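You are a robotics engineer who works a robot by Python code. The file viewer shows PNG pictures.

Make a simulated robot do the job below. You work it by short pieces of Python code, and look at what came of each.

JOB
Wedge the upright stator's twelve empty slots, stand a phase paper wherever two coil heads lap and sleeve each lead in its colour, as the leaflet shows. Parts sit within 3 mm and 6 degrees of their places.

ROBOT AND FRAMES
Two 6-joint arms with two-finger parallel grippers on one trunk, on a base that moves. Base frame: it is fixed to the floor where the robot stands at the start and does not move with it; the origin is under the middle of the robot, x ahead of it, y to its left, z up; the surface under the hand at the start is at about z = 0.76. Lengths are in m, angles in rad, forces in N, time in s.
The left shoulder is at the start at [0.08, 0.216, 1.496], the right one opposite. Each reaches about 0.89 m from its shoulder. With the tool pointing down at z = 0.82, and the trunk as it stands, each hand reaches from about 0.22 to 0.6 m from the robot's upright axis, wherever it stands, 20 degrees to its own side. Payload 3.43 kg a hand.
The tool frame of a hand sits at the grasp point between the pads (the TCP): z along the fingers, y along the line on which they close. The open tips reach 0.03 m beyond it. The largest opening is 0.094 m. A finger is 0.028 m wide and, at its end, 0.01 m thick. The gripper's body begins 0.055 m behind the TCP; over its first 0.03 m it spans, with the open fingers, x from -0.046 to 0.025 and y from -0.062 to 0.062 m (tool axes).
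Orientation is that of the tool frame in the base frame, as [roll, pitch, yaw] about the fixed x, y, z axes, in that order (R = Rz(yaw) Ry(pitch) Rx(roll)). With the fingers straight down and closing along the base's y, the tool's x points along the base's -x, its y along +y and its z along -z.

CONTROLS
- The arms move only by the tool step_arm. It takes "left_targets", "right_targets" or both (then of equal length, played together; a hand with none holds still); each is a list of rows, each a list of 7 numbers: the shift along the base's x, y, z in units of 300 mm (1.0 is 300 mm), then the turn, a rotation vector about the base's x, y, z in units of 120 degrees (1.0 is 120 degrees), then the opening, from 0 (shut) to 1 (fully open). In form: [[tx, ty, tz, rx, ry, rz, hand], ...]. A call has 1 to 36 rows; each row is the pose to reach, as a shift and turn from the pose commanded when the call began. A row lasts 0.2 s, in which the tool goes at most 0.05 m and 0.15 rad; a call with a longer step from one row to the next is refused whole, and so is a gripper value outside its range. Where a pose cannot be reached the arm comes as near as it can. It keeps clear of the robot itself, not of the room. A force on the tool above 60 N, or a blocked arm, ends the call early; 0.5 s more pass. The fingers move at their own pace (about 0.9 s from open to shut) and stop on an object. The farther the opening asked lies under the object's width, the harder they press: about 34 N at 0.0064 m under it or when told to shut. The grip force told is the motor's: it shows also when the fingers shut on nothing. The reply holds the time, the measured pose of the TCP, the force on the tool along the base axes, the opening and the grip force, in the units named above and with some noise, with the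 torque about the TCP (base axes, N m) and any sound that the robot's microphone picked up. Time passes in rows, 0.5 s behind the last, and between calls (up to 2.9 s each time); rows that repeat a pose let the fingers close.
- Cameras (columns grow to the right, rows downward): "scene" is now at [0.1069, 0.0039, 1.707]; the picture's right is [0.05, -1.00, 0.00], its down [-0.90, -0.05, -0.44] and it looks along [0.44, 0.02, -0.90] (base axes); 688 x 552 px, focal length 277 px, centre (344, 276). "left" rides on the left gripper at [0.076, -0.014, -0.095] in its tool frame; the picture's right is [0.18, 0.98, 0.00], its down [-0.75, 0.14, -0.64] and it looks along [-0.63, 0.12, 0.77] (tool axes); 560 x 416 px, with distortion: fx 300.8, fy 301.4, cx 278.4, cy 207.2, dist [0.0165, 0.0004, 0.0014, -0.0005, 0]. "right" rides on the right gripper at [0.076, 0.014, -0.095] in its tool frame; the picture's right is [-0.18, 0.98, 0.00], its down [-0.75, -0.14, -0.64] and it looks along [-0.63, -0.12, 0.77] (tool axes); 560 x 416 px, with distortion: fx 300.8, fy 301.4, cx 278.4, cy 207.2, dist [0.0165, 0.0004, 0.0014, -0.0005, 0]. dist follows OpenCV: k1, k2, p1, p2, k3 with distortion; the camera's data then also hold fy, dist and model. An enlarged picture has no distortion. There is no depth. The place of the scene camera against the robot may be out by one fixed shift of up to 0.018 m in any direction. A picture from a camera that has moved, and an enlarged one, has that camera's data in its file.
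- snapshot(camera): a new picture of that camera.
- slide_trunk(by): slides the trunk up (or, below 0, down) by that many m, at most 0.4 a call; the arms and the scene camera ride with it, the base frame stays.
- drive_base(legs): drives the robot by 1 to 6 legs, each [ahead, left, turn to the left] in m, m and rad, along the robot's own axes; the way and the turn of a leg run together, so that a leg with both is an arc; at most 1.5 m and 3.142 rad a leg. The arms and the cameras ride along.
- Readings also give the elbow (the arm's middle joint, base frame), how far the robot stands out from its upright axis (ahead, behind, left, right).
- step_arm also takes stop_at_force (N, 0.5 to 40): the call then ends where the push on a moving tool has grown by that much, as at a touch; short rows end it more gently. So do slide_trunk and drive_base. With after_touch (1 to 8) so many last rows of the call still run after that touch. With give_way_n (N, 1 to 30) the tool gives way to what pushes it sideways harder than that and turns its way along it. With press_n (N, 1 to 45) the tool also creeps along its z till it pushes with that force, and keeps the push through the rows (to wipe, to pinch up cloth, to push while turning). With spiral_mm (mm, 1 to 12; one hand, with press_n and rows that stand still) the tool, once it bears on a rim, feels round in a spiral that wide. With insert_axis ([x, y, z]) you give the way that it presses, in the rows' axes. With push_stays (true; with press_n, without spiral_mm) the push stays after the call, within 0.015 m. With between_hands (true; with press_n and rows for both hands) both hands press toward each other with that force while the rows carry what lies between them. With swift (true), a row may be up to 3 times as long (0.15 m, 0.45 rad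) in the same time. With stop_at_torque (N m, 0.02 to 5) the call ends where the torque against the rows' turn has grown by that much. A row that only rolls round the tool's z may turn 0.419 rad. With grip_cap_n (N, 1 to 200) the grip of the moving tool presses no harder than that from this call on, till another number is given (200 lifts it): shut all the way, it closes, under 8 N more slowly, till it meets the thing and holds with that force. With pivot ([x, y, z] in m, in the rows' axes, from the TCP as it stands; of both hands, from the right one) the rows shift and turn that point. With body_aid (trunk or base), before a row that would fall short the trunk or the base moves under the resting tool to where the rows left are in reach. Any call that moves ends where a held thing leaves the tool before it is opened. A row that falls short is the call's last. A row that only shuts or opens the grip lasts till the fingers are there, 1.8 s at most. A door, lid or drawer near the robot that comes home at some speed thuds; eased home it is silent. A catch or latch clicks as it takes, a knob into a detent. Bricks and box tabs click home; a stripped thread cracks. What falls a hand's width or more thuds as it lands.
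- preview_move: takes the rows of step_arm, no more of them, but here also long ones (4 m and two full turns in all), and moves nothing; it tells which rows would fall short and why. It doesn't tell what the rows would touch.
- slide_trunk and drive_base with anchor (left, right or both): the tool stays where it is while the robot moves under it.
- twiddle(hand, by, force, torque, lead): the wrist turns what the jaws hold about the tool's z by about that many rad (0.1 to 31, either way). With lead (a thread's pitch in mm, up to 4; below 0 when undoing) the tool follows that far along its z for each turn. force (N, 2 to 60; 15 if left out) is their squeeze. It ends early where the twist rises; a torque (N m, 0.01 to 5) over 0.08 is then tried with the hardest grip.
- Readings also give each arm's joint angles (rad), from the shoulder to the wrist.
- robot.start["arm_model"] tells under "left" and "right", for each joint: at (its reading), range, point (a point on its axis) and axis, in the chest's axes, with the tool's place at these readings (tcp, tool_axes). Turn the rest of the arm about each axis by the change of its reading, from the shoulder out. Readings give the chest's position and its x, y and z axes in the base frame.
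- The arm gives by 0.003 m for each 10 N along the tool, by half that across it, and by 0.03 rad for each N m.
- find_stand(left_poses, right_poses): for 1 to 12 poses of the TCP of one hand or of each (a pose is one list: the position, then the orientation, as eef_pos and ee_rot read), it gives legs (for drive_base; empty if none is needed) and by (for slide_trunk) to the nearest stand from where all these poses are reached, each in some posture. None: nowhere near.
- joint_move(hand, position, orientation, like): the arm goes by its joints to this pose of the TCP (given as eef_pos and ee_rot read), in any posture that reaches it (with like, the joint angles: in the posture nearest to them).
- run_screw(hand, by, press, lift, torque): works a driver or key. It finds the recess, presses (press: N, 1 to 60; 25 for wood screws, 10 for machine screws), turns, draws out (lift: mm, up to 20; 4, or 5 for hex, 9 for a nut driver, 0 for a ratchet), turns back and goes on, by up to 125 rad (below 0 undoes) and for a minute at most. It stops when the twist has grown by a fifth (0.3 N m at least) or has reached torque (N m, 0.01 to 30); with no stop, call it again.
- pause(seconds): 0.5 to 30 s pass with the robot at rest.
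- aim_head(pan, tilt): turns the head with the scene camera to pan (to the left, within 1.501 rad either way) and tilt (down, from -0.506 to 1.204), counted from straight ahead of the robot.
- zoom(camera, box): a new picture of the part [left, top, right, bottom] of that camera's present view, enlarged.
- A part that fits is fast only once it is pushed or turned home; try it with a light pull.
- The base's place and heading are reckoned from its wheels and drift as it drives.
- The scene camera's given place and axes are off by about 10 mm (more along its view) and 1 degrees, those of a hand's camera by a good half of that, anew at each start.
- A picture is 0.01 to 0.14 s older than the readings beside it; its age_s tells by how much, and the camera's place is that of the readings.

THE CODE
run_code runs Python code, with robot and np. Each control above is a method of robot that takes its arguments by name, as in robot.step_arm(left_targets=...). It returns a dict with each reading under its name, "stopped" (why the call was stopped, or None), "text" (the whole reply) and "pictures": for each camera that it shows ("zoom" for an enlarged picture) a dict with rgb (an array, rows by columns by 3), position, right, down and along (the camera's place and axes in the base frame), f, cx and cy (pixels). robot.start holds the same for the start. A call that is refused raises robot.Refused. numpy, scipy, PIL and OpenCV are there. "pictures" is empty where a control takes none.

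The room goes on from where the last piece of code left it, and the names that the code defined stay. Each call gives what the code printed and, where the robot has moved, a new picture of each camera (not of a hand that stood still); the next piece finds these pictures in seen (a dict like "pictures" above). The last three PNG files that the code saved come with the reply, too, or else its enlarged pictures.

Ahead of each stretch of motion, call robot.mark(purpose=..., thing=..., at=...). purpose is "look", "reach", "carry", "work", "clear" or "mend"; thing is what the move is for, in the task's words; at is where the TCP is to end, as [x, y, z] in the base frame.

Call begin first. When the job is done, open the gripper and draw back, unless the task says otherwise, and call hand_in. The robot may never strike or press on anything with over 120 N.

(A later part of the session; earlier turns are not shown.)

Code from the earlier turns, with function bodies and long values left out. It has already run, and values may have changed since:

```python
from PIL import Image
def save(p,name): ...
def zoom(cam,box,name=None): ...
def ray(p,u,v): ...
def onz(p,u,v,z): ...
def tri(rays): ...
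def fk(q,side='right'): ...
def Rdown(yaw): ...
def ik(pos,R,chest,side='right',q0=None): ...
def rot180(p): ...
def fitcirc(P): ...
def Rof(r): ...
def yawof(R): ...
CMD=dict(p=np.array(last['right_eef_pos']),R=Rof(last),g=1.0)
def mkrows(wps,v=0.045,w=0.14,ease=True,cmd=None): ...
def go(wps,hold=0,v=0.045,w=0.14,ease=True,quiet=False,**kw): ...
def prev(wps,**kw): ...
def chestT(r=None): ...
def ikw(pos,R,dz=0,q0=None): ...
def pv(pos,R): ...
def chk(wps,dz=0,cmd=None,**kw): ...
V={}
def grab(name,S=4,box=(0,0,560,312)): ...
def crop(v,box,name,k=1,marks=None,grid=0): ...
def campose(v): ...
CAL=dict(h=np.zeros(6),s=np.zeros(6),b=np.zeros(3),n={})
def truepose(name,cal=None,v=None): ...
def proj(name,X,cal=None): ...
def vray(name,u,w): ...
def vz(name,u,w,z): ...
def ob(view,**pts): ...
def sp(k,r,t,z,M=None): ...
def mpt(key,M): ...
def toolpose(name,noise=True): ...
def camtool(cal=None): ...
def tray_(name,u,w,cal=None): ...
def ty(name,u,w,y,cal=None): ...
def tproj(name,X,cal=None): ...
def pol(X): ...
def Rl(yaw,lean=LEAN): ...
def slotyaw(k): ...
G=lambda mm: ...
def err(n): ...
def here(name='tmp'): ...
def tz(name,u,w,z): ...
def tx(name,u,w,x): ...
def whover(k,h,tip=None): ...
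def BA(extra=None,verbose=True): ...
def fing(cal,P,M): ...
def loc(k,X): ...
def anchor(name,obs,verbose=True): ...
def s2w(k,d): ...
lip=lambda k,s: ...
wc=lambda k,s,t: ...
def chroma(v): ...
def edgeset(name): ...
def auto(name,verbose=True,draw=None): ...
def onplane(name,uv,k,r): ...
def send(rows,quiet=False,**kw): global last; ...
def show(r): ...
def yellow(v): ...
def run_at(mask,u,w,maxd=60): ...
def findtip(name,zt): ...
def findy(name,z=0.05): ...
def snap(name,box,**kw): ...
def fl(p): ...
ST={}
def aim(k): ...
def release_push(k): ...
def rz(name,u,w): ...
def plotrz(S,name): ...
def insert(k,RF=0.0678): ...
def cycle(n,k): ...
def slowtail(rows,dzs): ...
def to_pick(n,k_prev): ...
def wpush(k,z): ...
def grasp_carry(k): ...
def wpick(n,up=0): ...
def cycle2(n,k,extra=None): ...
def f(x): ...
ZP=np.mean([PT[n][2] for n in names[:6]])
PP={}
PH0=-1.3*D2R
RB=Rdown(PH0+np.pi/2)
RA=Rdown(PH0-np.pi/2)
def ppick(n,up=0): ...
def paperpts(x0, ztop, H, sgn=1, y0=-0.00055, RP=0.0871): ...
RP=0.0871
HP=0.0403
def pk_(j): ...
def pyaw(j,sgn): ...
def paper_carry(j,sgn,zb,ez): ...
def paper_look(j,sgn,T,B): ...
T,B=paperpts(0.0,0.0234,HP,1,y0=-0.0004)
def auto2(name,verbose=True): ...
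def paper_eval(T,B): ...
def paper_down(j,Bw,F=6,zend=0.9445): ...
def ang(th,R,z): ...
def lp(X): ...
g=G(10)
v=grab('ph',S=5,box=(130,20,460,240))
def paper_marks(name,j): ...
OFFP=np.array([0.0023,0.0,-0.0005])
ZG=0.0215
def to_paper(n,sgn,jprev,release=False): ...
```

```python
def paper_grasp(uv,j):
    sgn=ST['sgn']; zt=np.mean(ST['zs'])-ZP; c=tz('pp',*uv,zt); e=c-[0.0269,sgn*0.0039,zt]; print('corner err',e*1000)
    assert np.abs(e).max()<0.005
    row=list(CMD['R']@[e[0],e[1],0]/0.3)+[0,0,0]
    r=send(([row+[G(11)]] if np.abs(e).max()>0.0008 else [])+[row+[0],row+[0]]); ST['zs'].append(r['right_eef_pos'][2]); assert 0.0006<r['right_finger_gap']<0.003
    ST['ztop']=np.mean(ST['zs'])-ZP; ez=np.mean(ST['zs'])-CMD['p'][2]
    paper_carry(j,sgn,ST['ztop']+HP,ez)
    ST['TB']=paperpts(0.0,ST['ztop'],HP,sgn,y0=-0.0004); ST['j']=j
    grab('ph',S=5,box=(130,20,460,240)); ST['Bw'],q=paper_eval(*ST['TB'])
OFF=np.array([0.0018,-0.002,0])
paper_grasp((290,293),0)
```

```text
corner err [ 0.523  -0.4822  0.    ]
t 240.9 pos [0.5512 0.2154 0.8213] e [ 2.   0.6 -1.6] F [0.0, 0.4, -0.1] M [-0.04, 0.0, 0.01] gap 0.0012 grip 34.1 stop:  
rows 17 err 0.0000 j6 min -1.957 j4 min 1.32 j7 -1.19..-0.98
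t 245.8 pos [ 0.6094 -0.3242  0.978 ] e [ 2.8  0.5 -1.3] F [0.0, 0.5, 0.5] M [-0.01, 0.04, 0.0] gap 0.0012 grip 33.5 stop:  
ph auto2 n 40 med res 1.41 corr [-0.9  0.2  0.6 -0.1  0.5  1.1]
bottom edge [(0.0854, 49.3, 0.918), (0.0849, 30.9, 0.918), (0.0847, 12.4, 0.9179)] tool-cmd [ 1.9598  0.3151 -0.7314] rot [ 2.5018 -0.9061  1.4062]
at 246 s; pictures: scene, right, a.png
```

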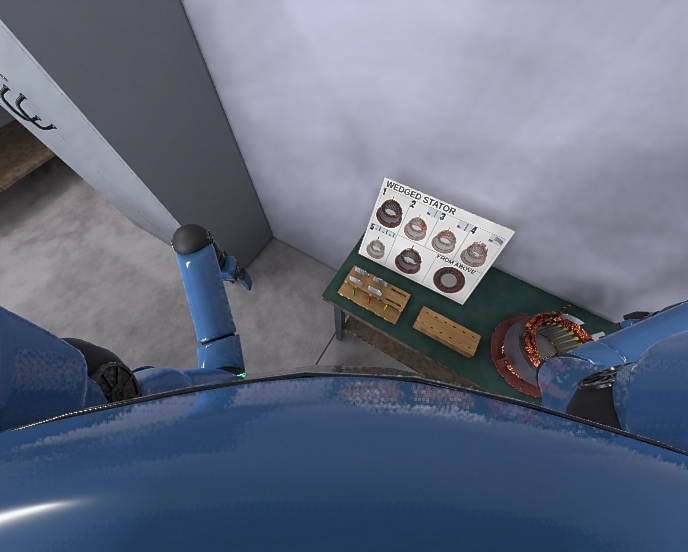

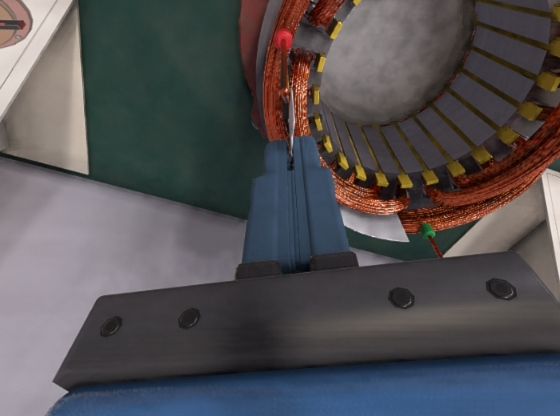

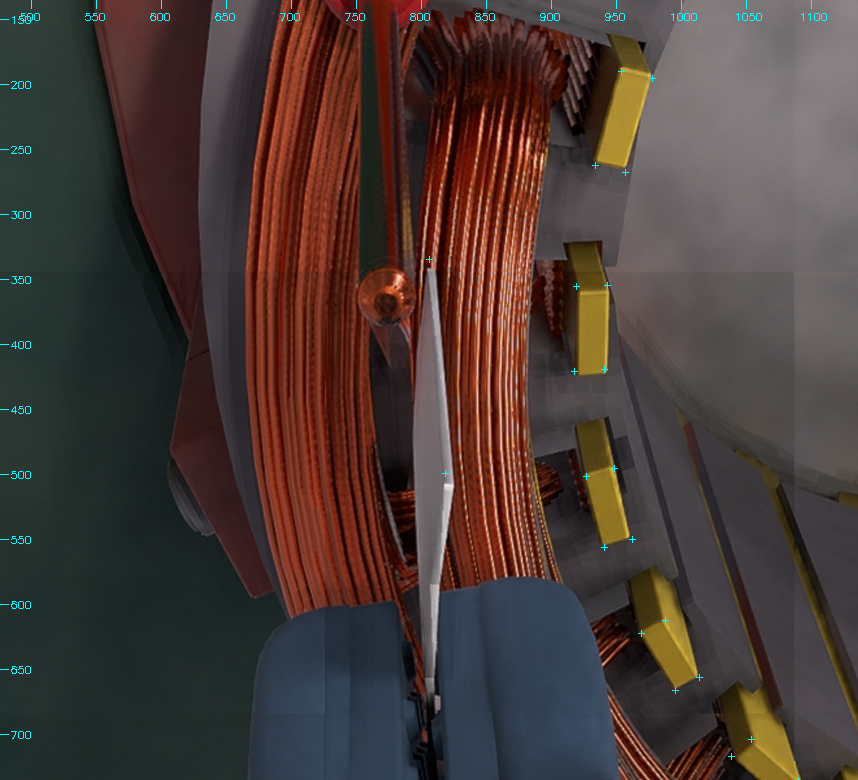

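```python
def paper_adj(dz=0.004,gain=0.8):
    k=pk_(ST['j']); c=loc(k,ST['Bw'][4]); d=s2w(k,[RP-np.hypot(c[0],c[1]),-c[1],0])*gain
    r=send([list((d*f-[0,0,z*dz])/0.3)+[0,0,0,0] for f,z in [(0.7,0.2),(1,0.6),(1,1)]],stop_at_force=5)
    grab('ph',S=5,box=(215,30,440,200)); ST['Bw'],q=paper_eval(*ST['TB'])
paper_adj()
```

```text
t 246.9 pos [ 0.6093 -0.3263  0.9751] e [ 2.8  0.5 -0.2] F [-0.1, -0.7, -0.1] M [-0.01, 0.03, 0.01] gap 0.0012 grip 34.0 stop:  
ph auto2 n 35 med res 1.42 corr [-0.2 -0.4  0.2 -1.2  0.5  1.6]
bottom edge [(0.0868, 48.4, 0.9139), (0.0867, 30.3, 0.9139), (0.0866, 12.2, 0.9139)] tool-cmd [ 2.1996  0.3846 -0.8049] rot [2.2205 0.7968 1.831 ]
at 247 s; pictures: scene, right, a.png
```

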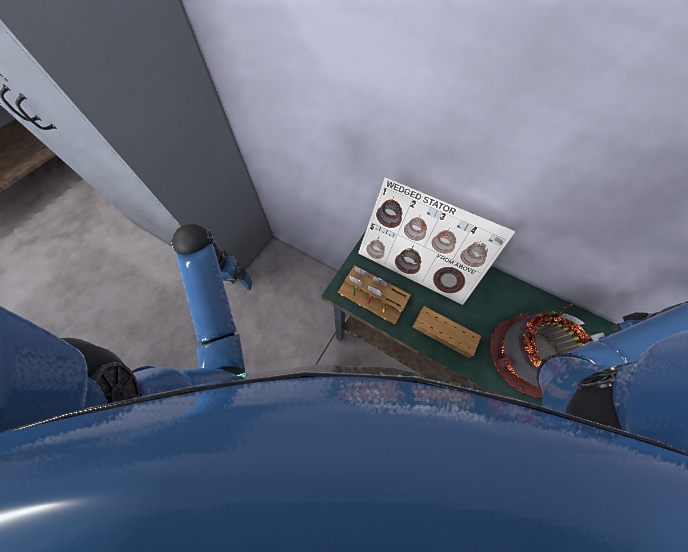

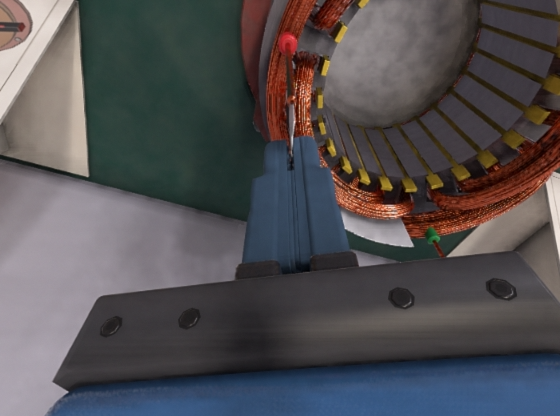

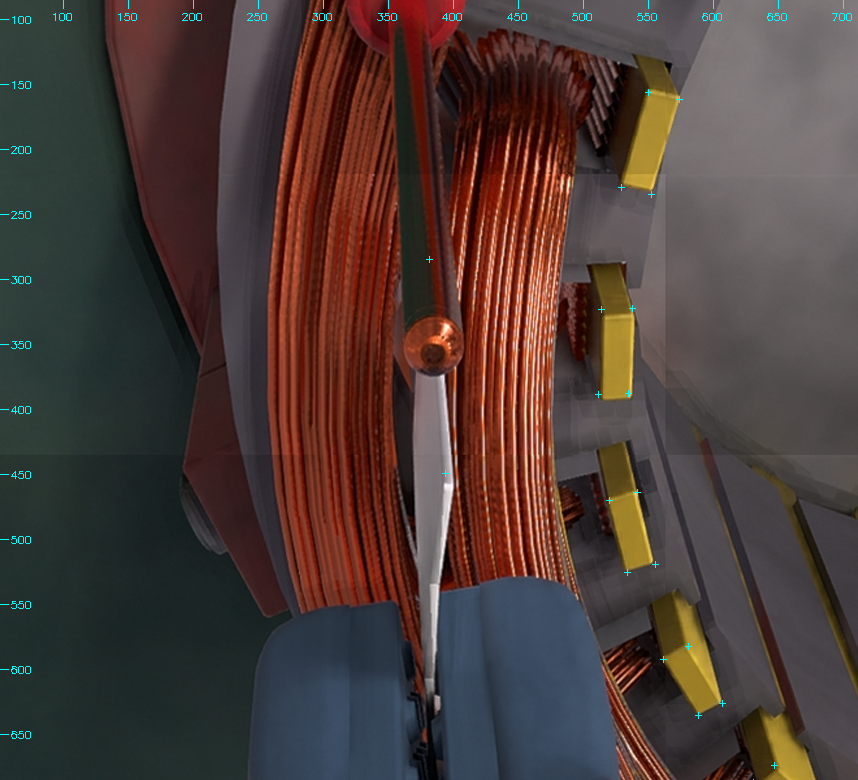

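```python
def paper_seat():
    j=ST['j']; zf=0.8915+ST['ztop']+HP; r=paper_down(j,ST['Bw'],F=7,zend=zf-0.011)
    grab('ph',S=5,box=(215,30,440,200)); Bw,q=paper_eval(*ST['TB']); save(np.array(Image.open('a.png'))[::2,::2],'b.png')
    R_,th,z=pol(Bw[4]); ok=bool(r['stopped']) and abs(z-0.8915)<0.002 and abs(R_-RP)<0.0013 and abs(th-30-60*j)<1.0
    print('seated',ok); return ok
assert paper_seat()
to_paper('pn1',1,0,release=True)
```

```text
t 249.2 pos [ 0.6088 -0.3275  0.9515] e [ 2.5 -0.1  0. ] F [0.0, -0.1, 0.0] M [0.02, -0.02, -0.04] gap 0.0012 grip 33.6 stop: stopped in row 9 (right hand): the force on the tool changed by as much as  
ph auto2 n 23 med res 1.54 corr [-0.6 -1.  -0.6 -0.8  0.2 -1.3]
bottom edge [(0.087, 47.5, 0.8909), (0.0873, 29.5, 0.8908), (0.0875, 11.5, 0.8908)] tool-cmd [ 1.4995 -0.2696 -0.0684] rot [ 4.0132 -0.5994 -0.1266]
seated True
rows 17 err 0.0000 j6 min -1.926 j4 min 1.26 j7 -1.21..-0.78
t 254.4 pos [0.5103 0.2911 0.8233] e [ 1.5 -0.2  0.4] F [-0.6, 0.4, 0.3] M [0.01, 0.02, -0.02] gap 0.0161 grip 0.1 stop:  
ztop 0.021902387309684634
at 254 s; pictures: scene, right, b.png, a.png
```

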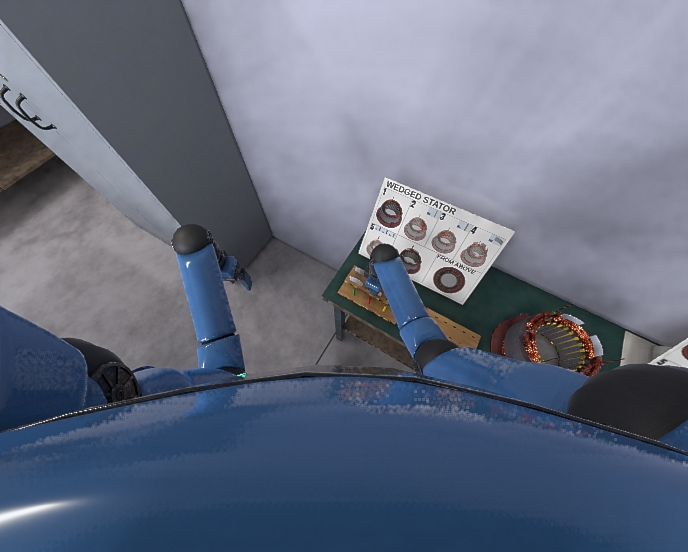

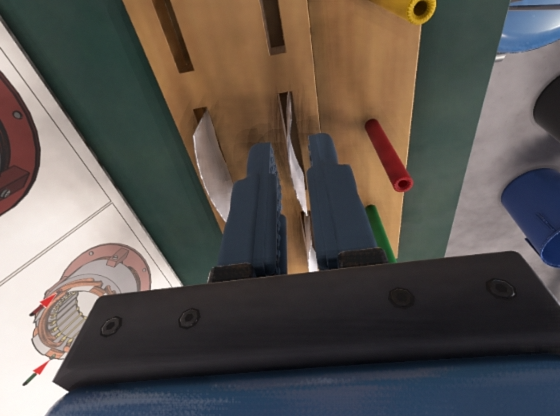

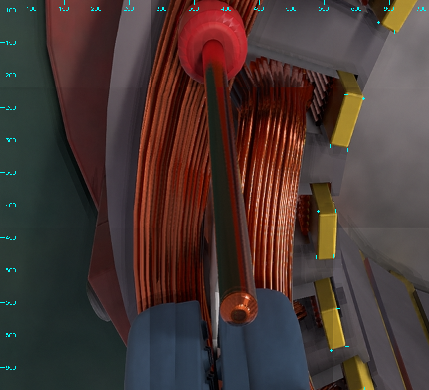

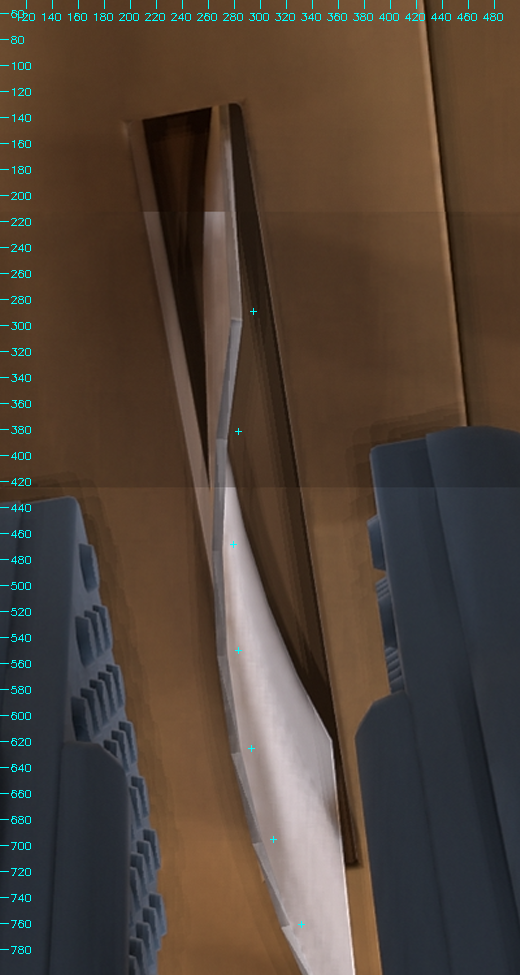

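```python
grab('S1',S=5,box=(250,0,460,250))
OFF=np.array([0.002,-0.001,0])
paper_grasp((281.5,295),5)
```

```text
corner err [-0.2293 -1.1407  0.    ]
t 255.2 pos [0.5108 0.2915 0.824 ] e [ 0.8 -0.   1.1] F [0.5, 0.0, -0.4] M [-0.02, -0.02, -0.05] gap 0.001 grip 33.5 stop:  
rows 21 err 0.0000 j6 min -1.965 j4 min 1.25 j7 -0.78..-0.12
t 260.6 pos [ 0.5217 -0.3244  0.9796] e [ 1.8 -0.9  0.3] F [0.1, 0.4, -0.4] M [0.0, 0.01, 0.01] gap 0.001 grip 34.5 stop:  
ph auto2 n 42 med res 1.41 corr [-0.  -0.1  0.3 -0.   0.2  1.3]
bottom edge [(0.0862, 347.8, 0.9176), (0.0863, 329.6, 0.9177), (0.0865, 311.5, 0.9177)] tool-cmd [ 2.0026 -0.3044  0.9643] rot [ 2.7473  1.7307 -1.1648]
at 261 s; pictures: scene, right, a.png
```

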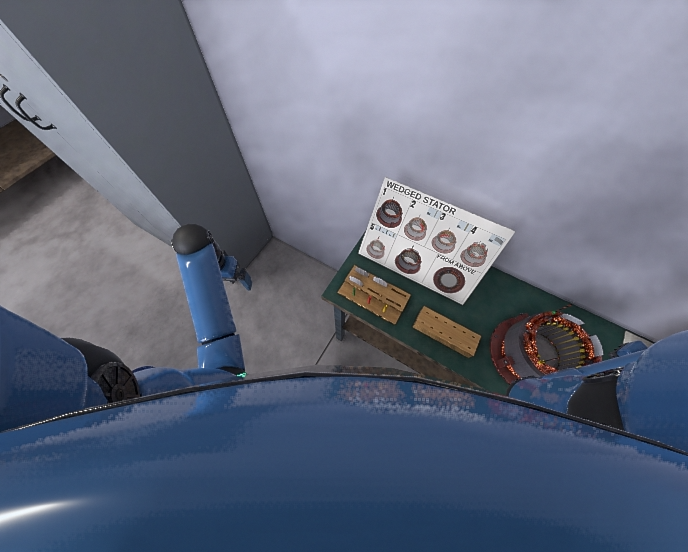

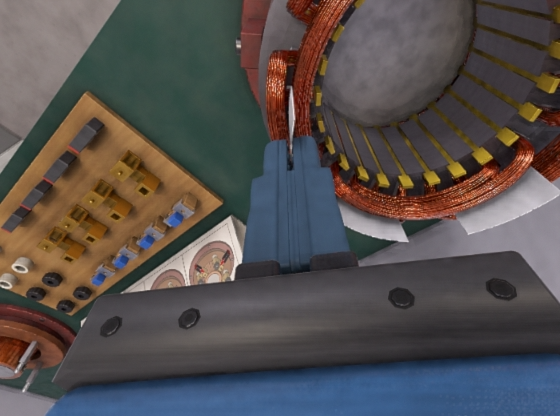

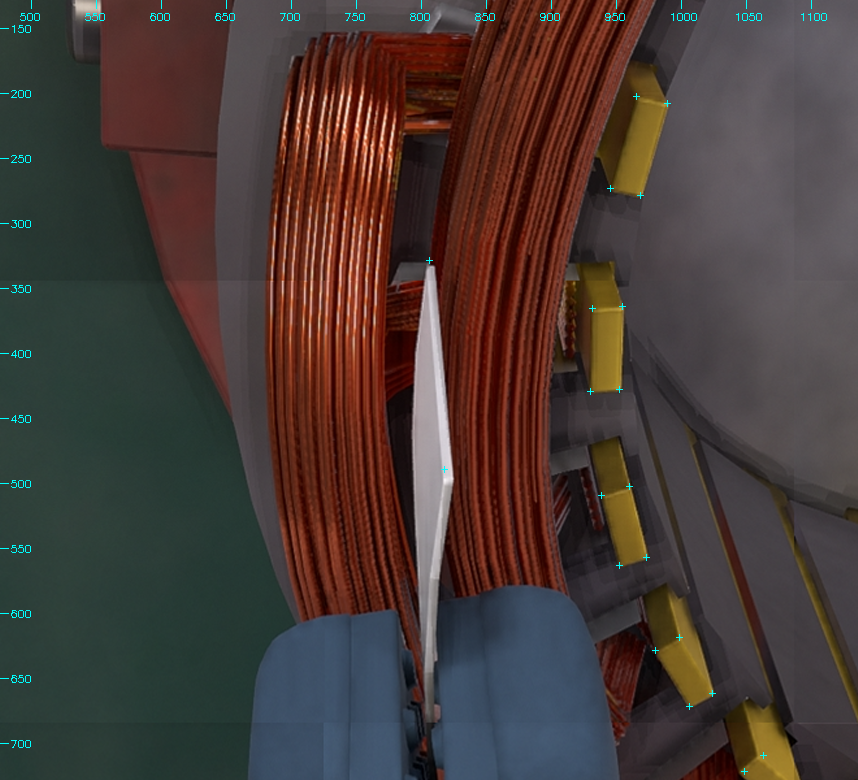

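```python
assert paper_seat()
OFFP=np.array([0.0018,0.0,-0.0005])
to_paper('pf1',1,5,release=True)
```

```text
t 263.0 pos [ 0.5239 -0.3254  0.9539] e [ 4.  -0.9  0. ] F [0.6, 1.2, 0.1] M [0.01, -0.08, 0.04] gap 0.001 grip 33.6 stop: stopped in row 9 (right hand): the force on the tool changed by as much as  
ph auto2 n 25 med res 0.46 corr [-1.  -0.7  0.5 -0.2  0.2  1.8]
bottom edge [(0.0875, 348.7, 0.8908), (0.0871, 330.8, 0.8907), (0.0868, 312.7, 0.8906)] tool-cmd [ 2.6177 -0.6944 -0.6114] rot [-1.1656 -4.0241  0.057 ]
seated True
rows 19 err 0.0000 j6 min -1.926 j4 min 1.15 j7 -0.85..-0.25
t 268.5 pos [0.5533 0.2904 0.8194] e [ 2.1  0.2 -3.5] F [-0.2, 0.0, 0.1] M [0.02, 0.02, -0.03] gap 0.0163 grip 0.1 stop:  
ztop 0.019057141407951006
at 269 s; pictures: scene, right, b.png, a.png
```

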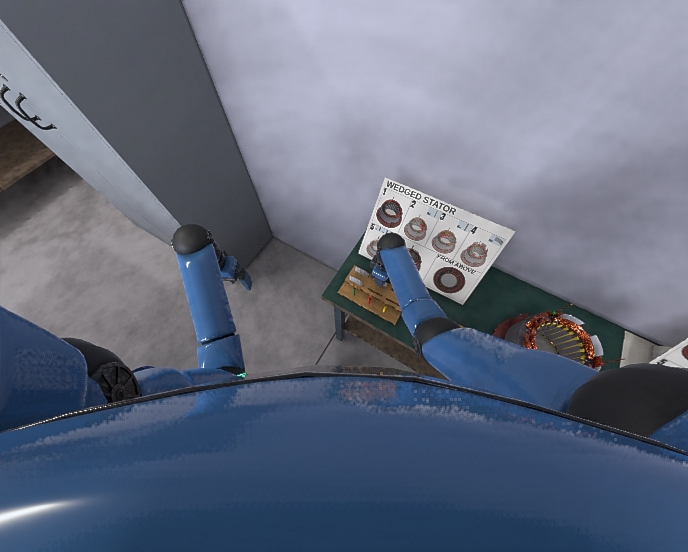

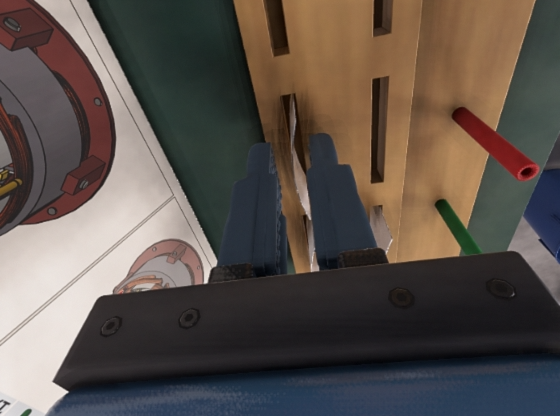

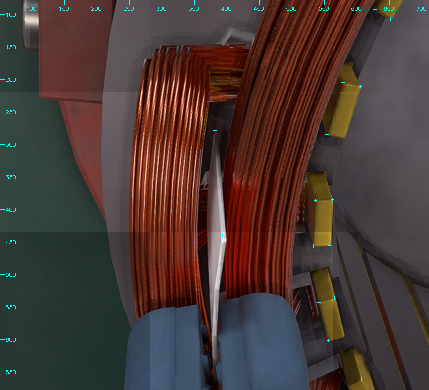

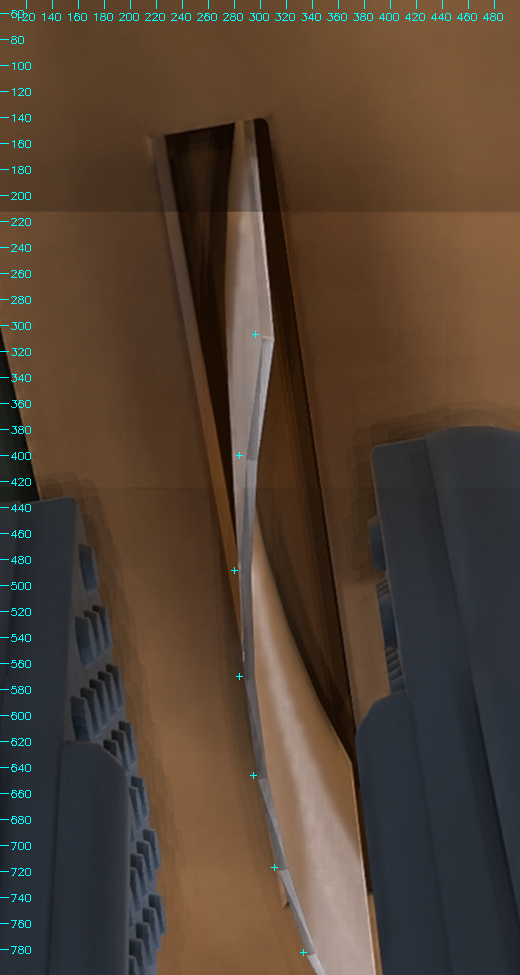

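```python
grab('S2',S=5,box=(340,70,560,270))
paper_grasp((306,309),4)
```

```text
corner err [-0.2674  0.4453  0.    ]
t 269.3 pos [0.5534 0.2904 0.8191] e [ 2.6 -0.1 -3.8] F [0.0, -0.4, 0.3] M [-0.02, -0.03, 0.02] gap 0.0012 grip 33.8 stop:  
rows 26 err 0.0000 j6 min -1.954 j4 min 1.12 j7 -0.85..0.92
t 275.9 pos [ 0.4806 -0.2482  0.9764] e [ 2.1 -0.8 -2.9] F [0.0, -0.5, -0.1] M [-0.04, -0.03, -0.02] gap 0.0012 grip 34.0 stop:  
ph auto2 n 41 med res 0.55 corr [-0.4  0.5  0.1  1.7  0.9  0.5]
bottom edge [(0.0864, 287.2, 0.9179), (0.0868, 269.1, 0.9178), (0.0872, 251.1, 0.9178)] tool-cmd [ 2.2575  0.4401 -2.4096] rot [-2.2183 -0.1384 -0.5995]
at 276 s; pictures: scene, right, a.png
```

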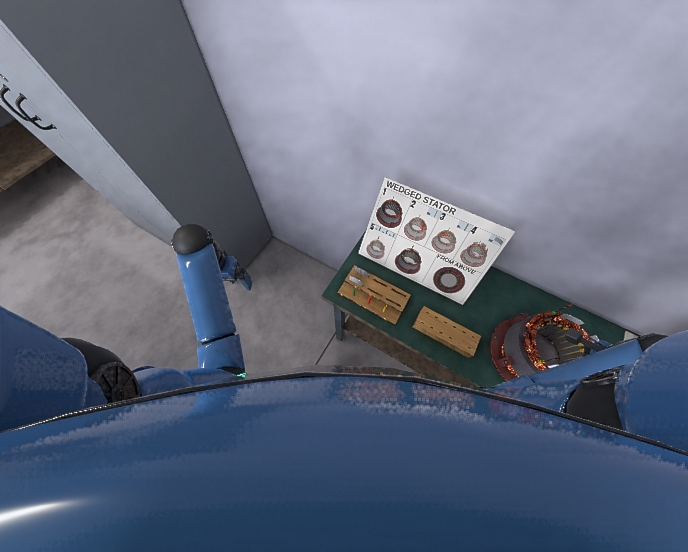

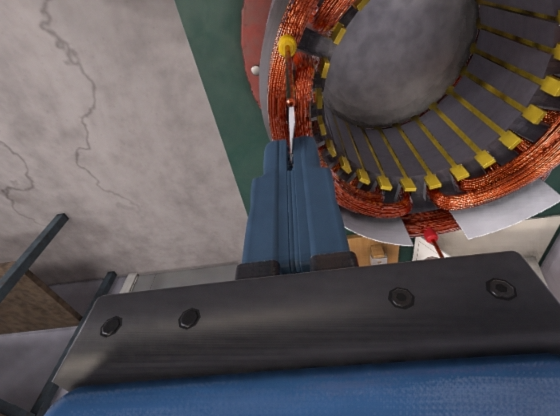

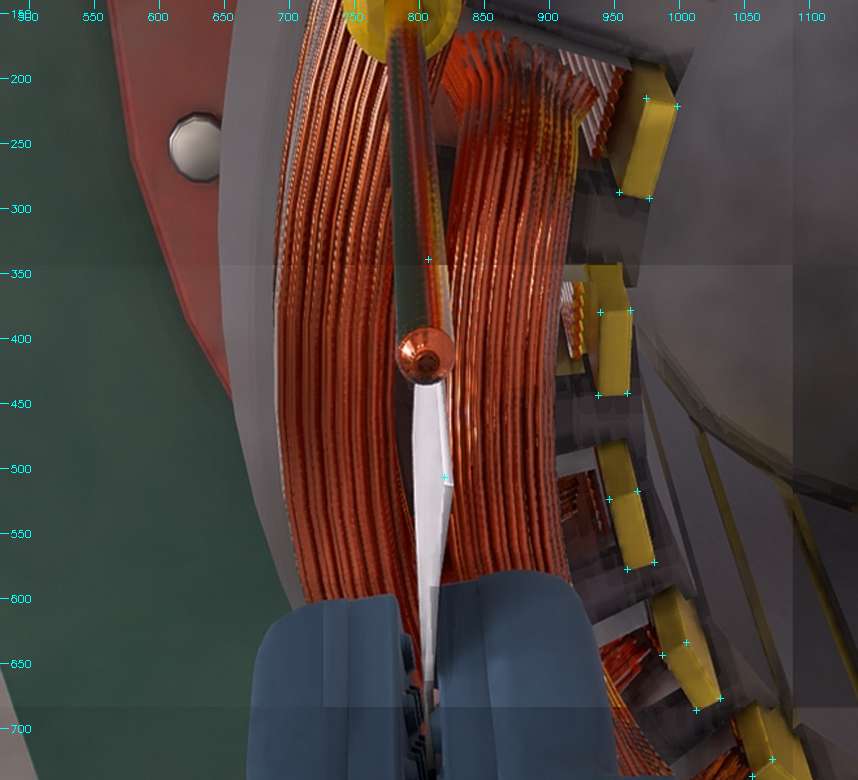

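```python
print(pol(vz('ph',805,413,0.986)))
YT_obs=[(vray('ph',805,413))]
assert paper_seat()
OFFP=np.array([0.002,0.0,-0.001])
to_paper('pn2',-1,4,release=True)
```

```text
(np.float64(0.0937), np.float64(240.3), np.float64(0.986))
t 278.4 pos [ 0.48   -0.2485  0.9503] e [1.8 0.2 0. ] F [0.3, -0.7, 1.4] M [0.01, -0.03, 0.0] gap 0.0012 grip 34.4 stop: stopped in row 9 (right hand): the force on the tool changed by as much as  
ph auto2 n 21 med res 0.51 corr [ 1.1 -0.9  0.   0.2 -0.1 -1. ]
bottom edge [(0.0863, 287.8, 0.8909), (0.0864, 269.6, 0.8909), (0.0865, 251.5, 0.8908)] tool-cmd [ 2.9237  1.0581 -0.3474] rot [-2.647  -1.0925 -2.5471]
seated True
rows 18 err 0.0000 j6 min -1.927 j4 min 1.02 j7 0.84..2.47
t 283.6 pos [0.5142 0.3661 0.822 ] e [ 3.3  0.2 -1.4] F [0.5, -0.4, 0.4] M [0.01, 0.02, 0.0] gap 0.0163 grip 0.0 stop:  
ztop 0.020809166447978478
at 284 s; pictures: scene, right, b.png, a.png
```

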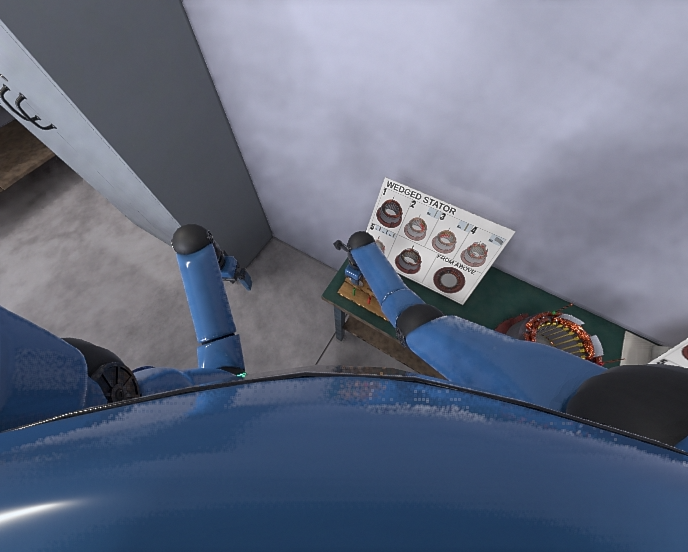

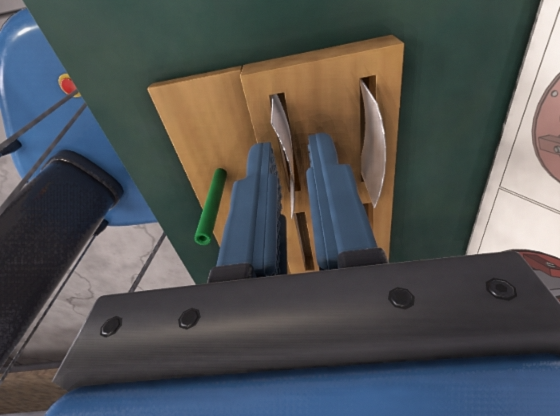

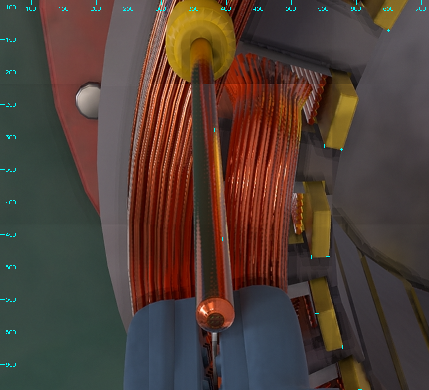

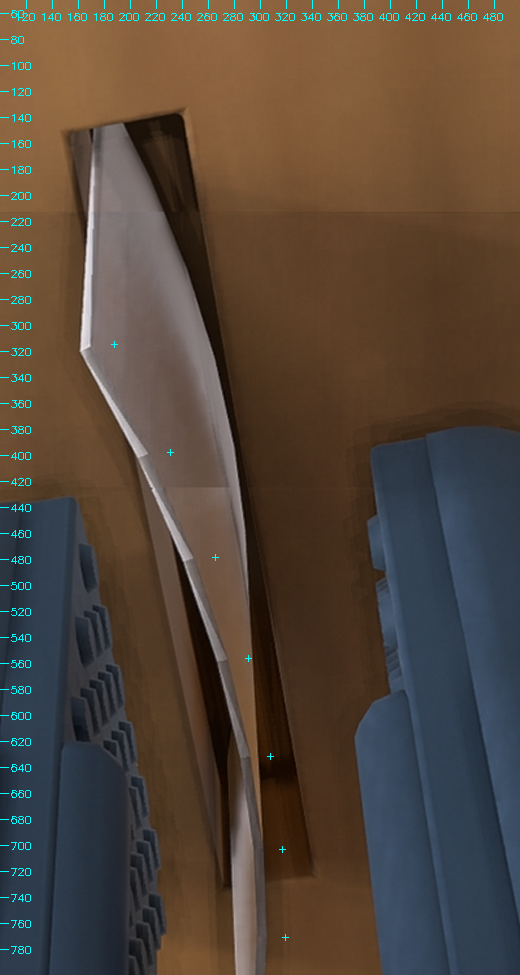

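```python
grab('S3',S=5,box=(140,70,320,270))
def paper_carry(j,sgn,zb,ez):
    k=pk_(j); y1=pyaw(j,sgn); y0=yawof(CMD['R']); R=Rdown(y1); p=CMD['p']
    h=sp(k,RP-0.0005,0,0.917+zb)-np.r_[OFF[:2],ez]; zc_=0.94+zb; Y=lambda f: Rdown(y0+(y1-y0)*f)
    wp=[(p+[0,0,0.02],CMD['R'],0),(p+[0,-0.008,0.06],Y(0.03),0),(np.array([0.55,0.08,0.97]),Y(0.55),0),(np.array([h[0]-0.005*np.sign(h[0]-0.55),h[1]+0.075,zc_-0.001]),Y(0.93),0),(np.r_[h[:2],zc_-0.002],R,0)]
    assert chk(wp,v=0.04)<0.001
    rows=mkrows(wp,v=0.04); dz=zc_-0.002-h[2]; rows=slowtail(rows,list(np.array([0.33,0.28,0.2,0.12,0.07])*dz)); assert len(rows)<=36
    robot.mark(purpose='carry',thing='phase paper',at=fl(h-[0,0,0.027])); r=send(rows); assert not r['stopped']
def paper_grasp(uv,j):
    sgn=ST['sgn']; zt=np.mean(ST['zs'])-ZP; c=tz('pp',*uv,zt); e=c-[0.0269,sgn*0.0038+0.0002,zt]; print('corner err',e*1000)
    assert np.abs(e).max()<0.005
    row=list(CMD['R']@[e[0],e[1],0]/0.3)+[0,0,0]
    r=send(([row+[G(11)]] if np.abs(e).max()>0.0008 else [])+[row+[0],row+[0]]); ST['zs'].append(r['right_eef_pos'][2]); assert 0.0006<r['right_finger_gap']<0.003
    ST['ztop']=np.mean(ST['zs'])-ZP; ez=np.mean(ST['zs'])-CMD['p'][2]
    paper_carry(j,sgn,ST['ztop']+HP,ez)
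    ST['TB']=paperpts(0.0,ST['ztop'],HP,sgn,y0=-0.0005+0.0002*sgn); ST['j']=j
    grab('ph',S=5,box=(110,20,370,240)); ST['Bw'],q=paper_eval(*ST['TB'])
OFF=np.array([0.0022,-0.0003,0])
paper_grasp((165.5,318),2)
```

```text
corner err [ 0.0382 -1.6279  0.    ]
t 284.7 pos [0.5125 0.3649 0.8231] e [ 3.2 -1.1 -0.3] F [0.7, 0.3, -0.2] M [-0.01, -0.08, -0.04] gap 0.0014 grip 34.1 stop:  
rows 17 err 0.0000 j6 min -1.953 j4 min 1.00 j7 0.13..2.48
t 289.6 pos [ 0.6122 -0.1767  0.9787] e [ 2.1 -0.2 -1.1] F [-0.1, 0.0, 0.0] M [0.0, -0.02, -0.01] gap 0.0014 grip 34.0 stop:  
ph auto2 n 50 med res 1.00 corr [ 0.1 -1.4 -0.4  0.4 -0.9  1.1]
bottom edge [(0.0882, 132.4, 0.917), (0.0883, 150.1, 0.9169), (0.0883, 167.9, 0.9167)] tool-cmd [ 2.1931  0.6206 -1.3641] rot [ 0.6462 -5.4656  1.5429]
at 290 s; pictures: scene, right, a.png
```

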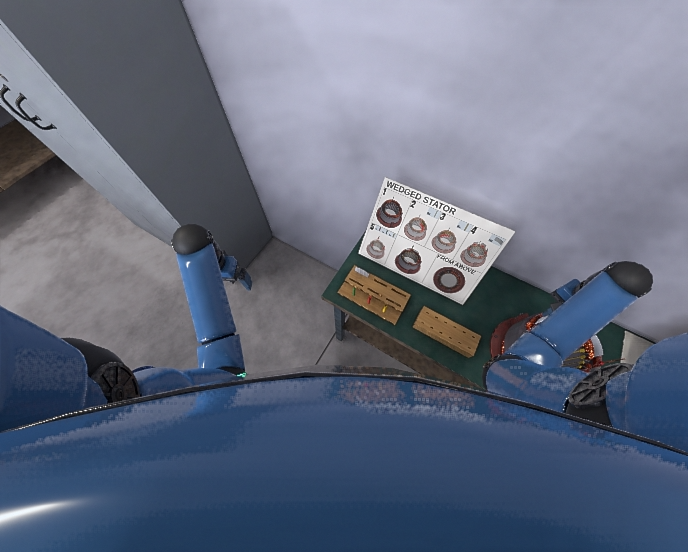

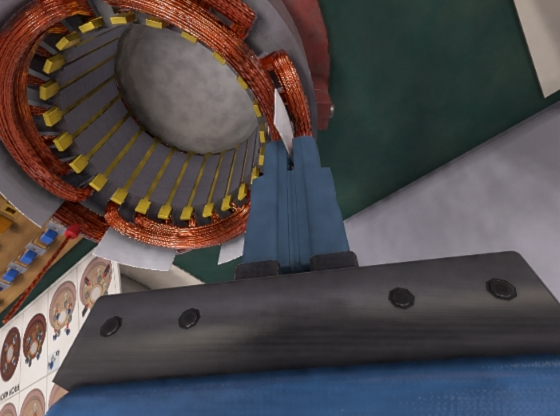

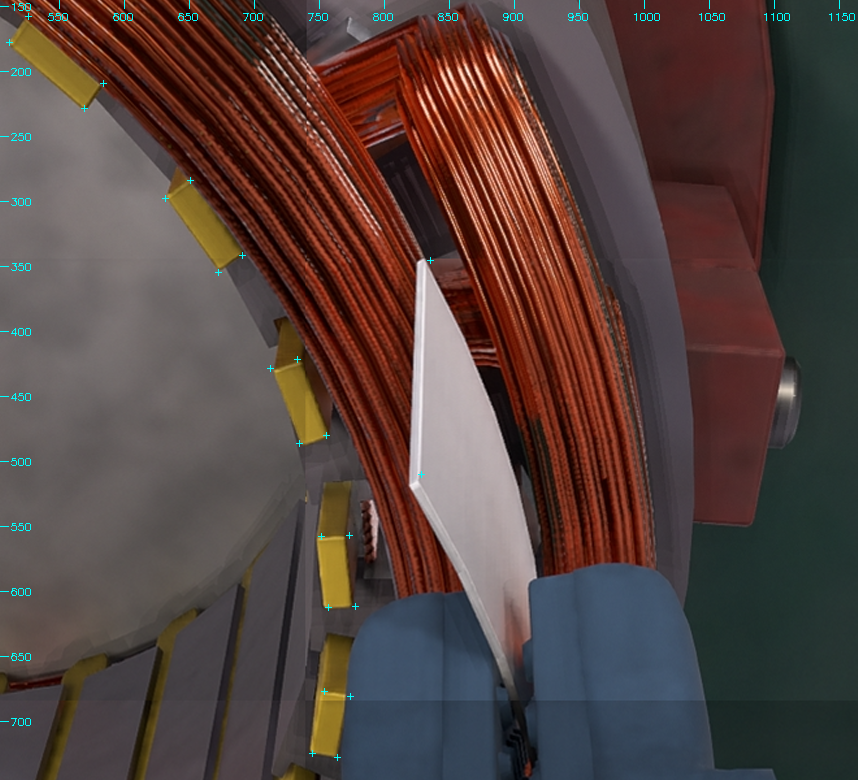

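```python
ST['TB']=paperpts(0.0,ST['ztop'],HP,-1,y0=-0.0002); p,R=toolpose('ph'); ST['Bw']=p+ST['TB'][1]@R.T; print(pol(ST['Bw'][4]))
def paper_seat():
    j=ST['j']; zf=0.8915+ST['ztop']+HP; r=paper_down(j,ST['Bw'],F=7,zend=zf-0.011)
    grab('ph',S=5,box=(130,30,355,200)); Bw,q=paper_eval(*ST['TB']); save(np.array(Image.open('a.png'))[::2,::2],'b.png')
    R_,th,z=pol(Bw[4]); ok=bool(r['stopped']) and abs(z-0.8915)<0.002 and abs(R_-RP)<0.0013 and abs(th-30-60*j)<1.0
    print('seated',ok); return ok
assert paper_seat()
OFFP=np.array([0.003,0.0,-0.001])
to_paper('pf2',-1,2,release=True)
```

```text
(np.float64(0.0878), np.float64(150.1), np.float64(0.9169))
t 292.1 pos [ 0.6125 -0.1766  0.9525] e [2.6 0.6 0. ] F [0.1, 0.2, 0.4] M [-0.01, -0.04, 0.02] gap 0.0014 grip 34.3 stop: stopped in row 10 (right hand): the force on the tool changed by as much as 
ph auto2 n 15 med res 1.42 corr [-0.3 -1.  -0.2 -0.2 -0.3  0.5]
bottom edge [(0.0866, 131.1, 0.8903), (0.0863, 149.2, 0.8901), (0.086, 167.4, 0.89)] tool-cmd [ 2.5873 -0.6587 -0.7748] rot [ 0.2586 -7.704  -0.8802]
seated True
rows 16 err 0.0000 j6 min -1.928 j4 min 0.85 j7 0.13..2.41
t 297.1 pos [0.5542 0.3659 0.8232] e [ 2.2  0.9 -0.2] F [-0.5, -0.2, 0.5] M [-0.07, 0.04, 0.01] gap 0.0153 grip 0.0 stop:  
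ztop 0.022514787431658023
at 297 s; pictures: scene, right, b.png, a.png
```

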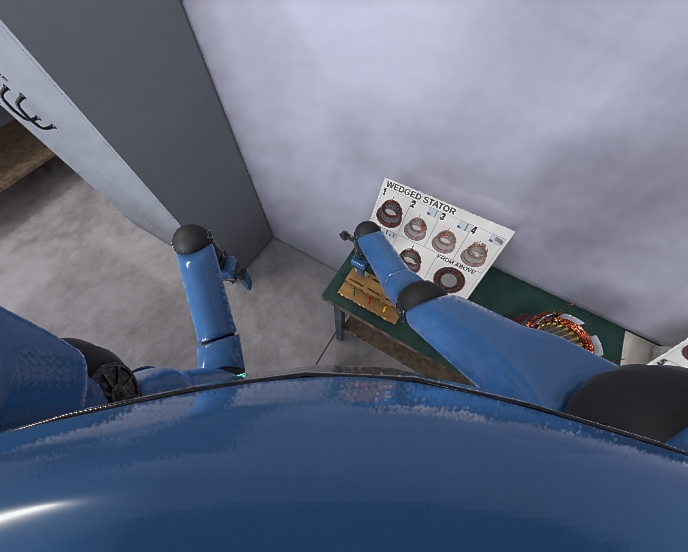

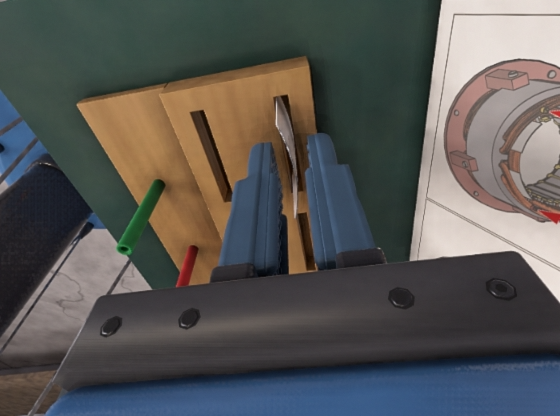

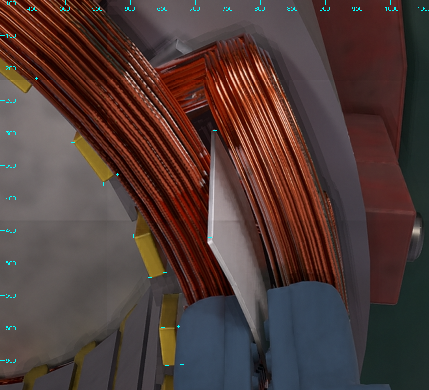

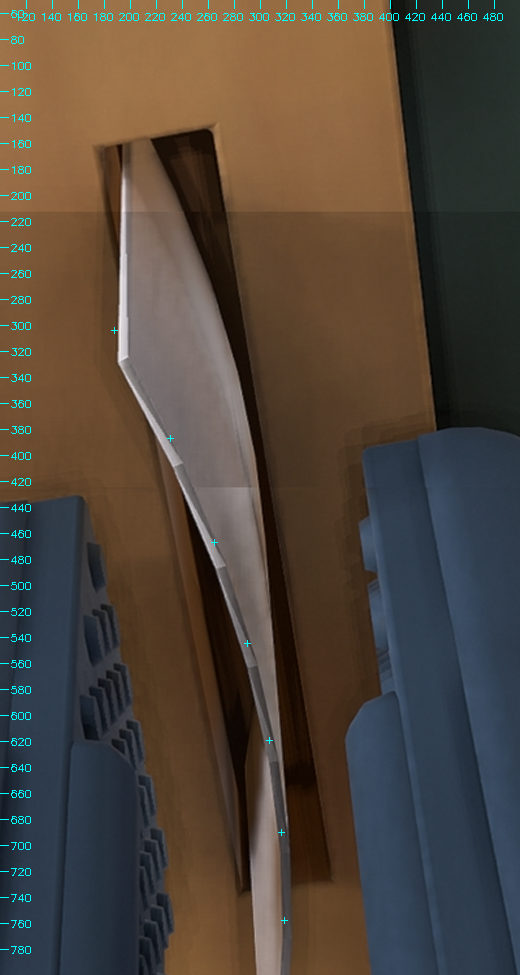

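```python
grab('S4',S=5,box=(100,70,320,290))
paper_grasp((194.5,326),3)
```

```text
corner err [-1.6313  0.0427  0.    ]
t 298.1 pos [0.5546 0.3647 0.8245] e [2.6 1.3 1.1] F [-0.7, -0.5, -0.6] M [-0.03, 0.03, -0.02] gap 0.0015 grip 34.1 stop:  
rows 18 err 0.0000 j6 min -1.994 j4 min 0.82 j7 -1.01..2.41
t 303.0 pos [ 0.5254 -0.1742  0.98  ] e [1.9 0.1 0.2] F [0.0, 0.2, 0.2] M [0.03, 0.01, -0.01] gap 0.0012 grip 34.0 stop:  
ph auto2 n 54 med res 1.11 corr [-0.5 -2.   0.3  1.5  1.1  2.3]
bottom edge [(0.0875, 192.1, 0.9159), (0.0875, 210.0, 0.9158), (0.0874, 227.9, 0.9157)] tool-cmd [ 1.9845 -0.4149 -0.841 ] rot [ 4.3641 -2.4519  0.5308]
at 303 s; pictures: scene, right, a.png
```

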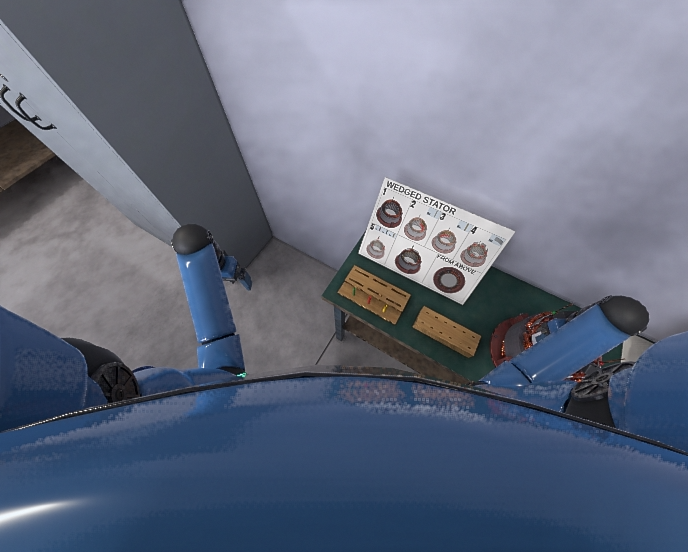

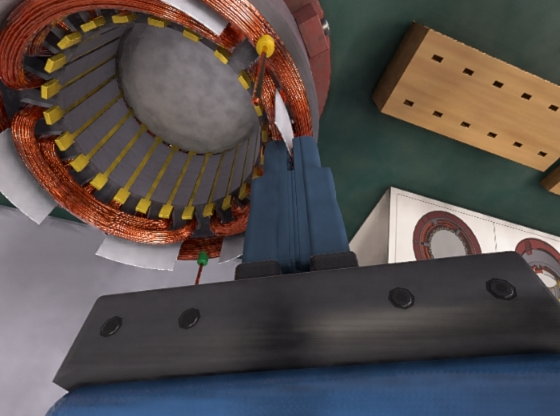

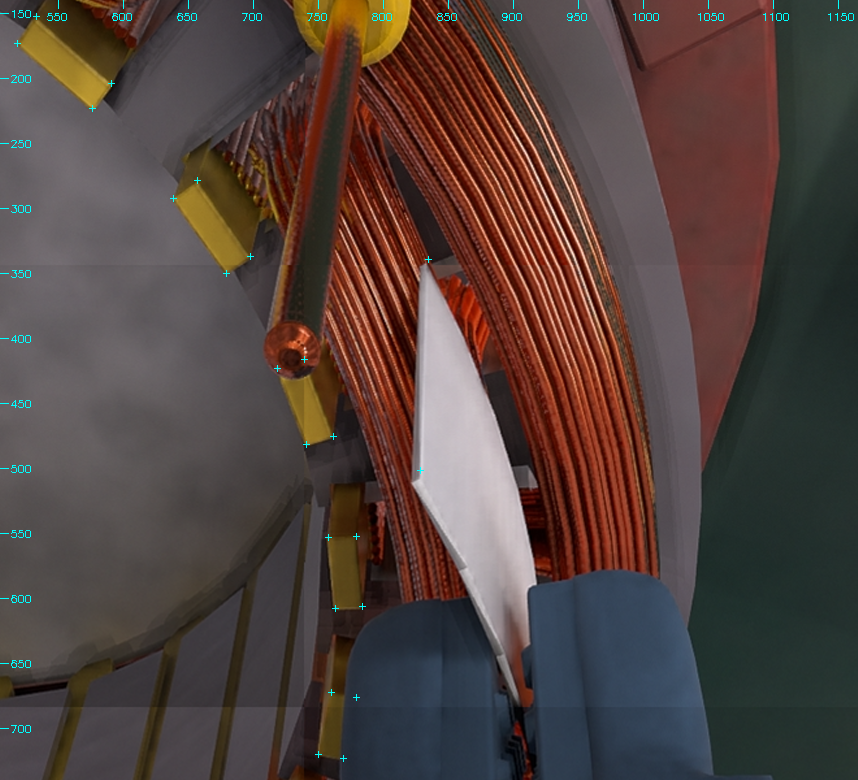

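```python
YT_obs.append(vray('ph',730,411)); print(tri(YT_obs+[vray('C',1478,138)]))
ST['TB']=paperpts(0.0,ST['ztop'],HP,-1,y0=-0.0003); p,R=toolpose('ph'); ST['Bw']=p+ST['TB'][1]@R.T
assert paper_seat()
a=crop(V['S1'],(450,0,1050,1150),None,k=0.8,grid=50); b=crop(V['S2'],(400,100,1100,1000),None,k=0.8,grid=50)
im=np.zeros((920,1040,3),np.uint8); im[:,:480]=a; im[:720,480:]=b; save(im,'a.png')
a=crop(V['S3'],(200,400,500,950),None,k=1.3,grid=50); b=crop(V['S4'],(30,450,580,1000),None,k=1.3,grid=50); save(np.hstack([a,b]),'c.png')
```

```text
(array([ 0.4869, -0.2016,  0.9872]), [np.float64(6.448869168523204e-05), np.float64(7.436275062008467e-05), np.float64(5.7563967270160274e-05)])
t 305.3 pos [ 0.5257 -0.1774  0.9536] e [ 2.2 -3.1  0. ] F [0.6, 0.4, 0.1] M [-0.04, -0.02, 0.01] gap 0.0012 grip 33.7 stop: stopped in row 9 (right hand): the force on the tool changed by as much as  
ph auto2 n 16 med res 0.98 corr [ 1.2 -0.6 -0.3  0.2 -0.5 -0.2]
bottom edge [(0.0858, 192.1, 0.8901), (0.0859, 210.4, 0.89), (0.0862, 228.6, 0.8899)] tool-cmd [ 1.8896 -1.5806 -0.4173] rot [ 2.0354 -4.4777 -0.55  ]
seated True
at 305 s; pictures: scene, right, b.png, a.png, c.png
```

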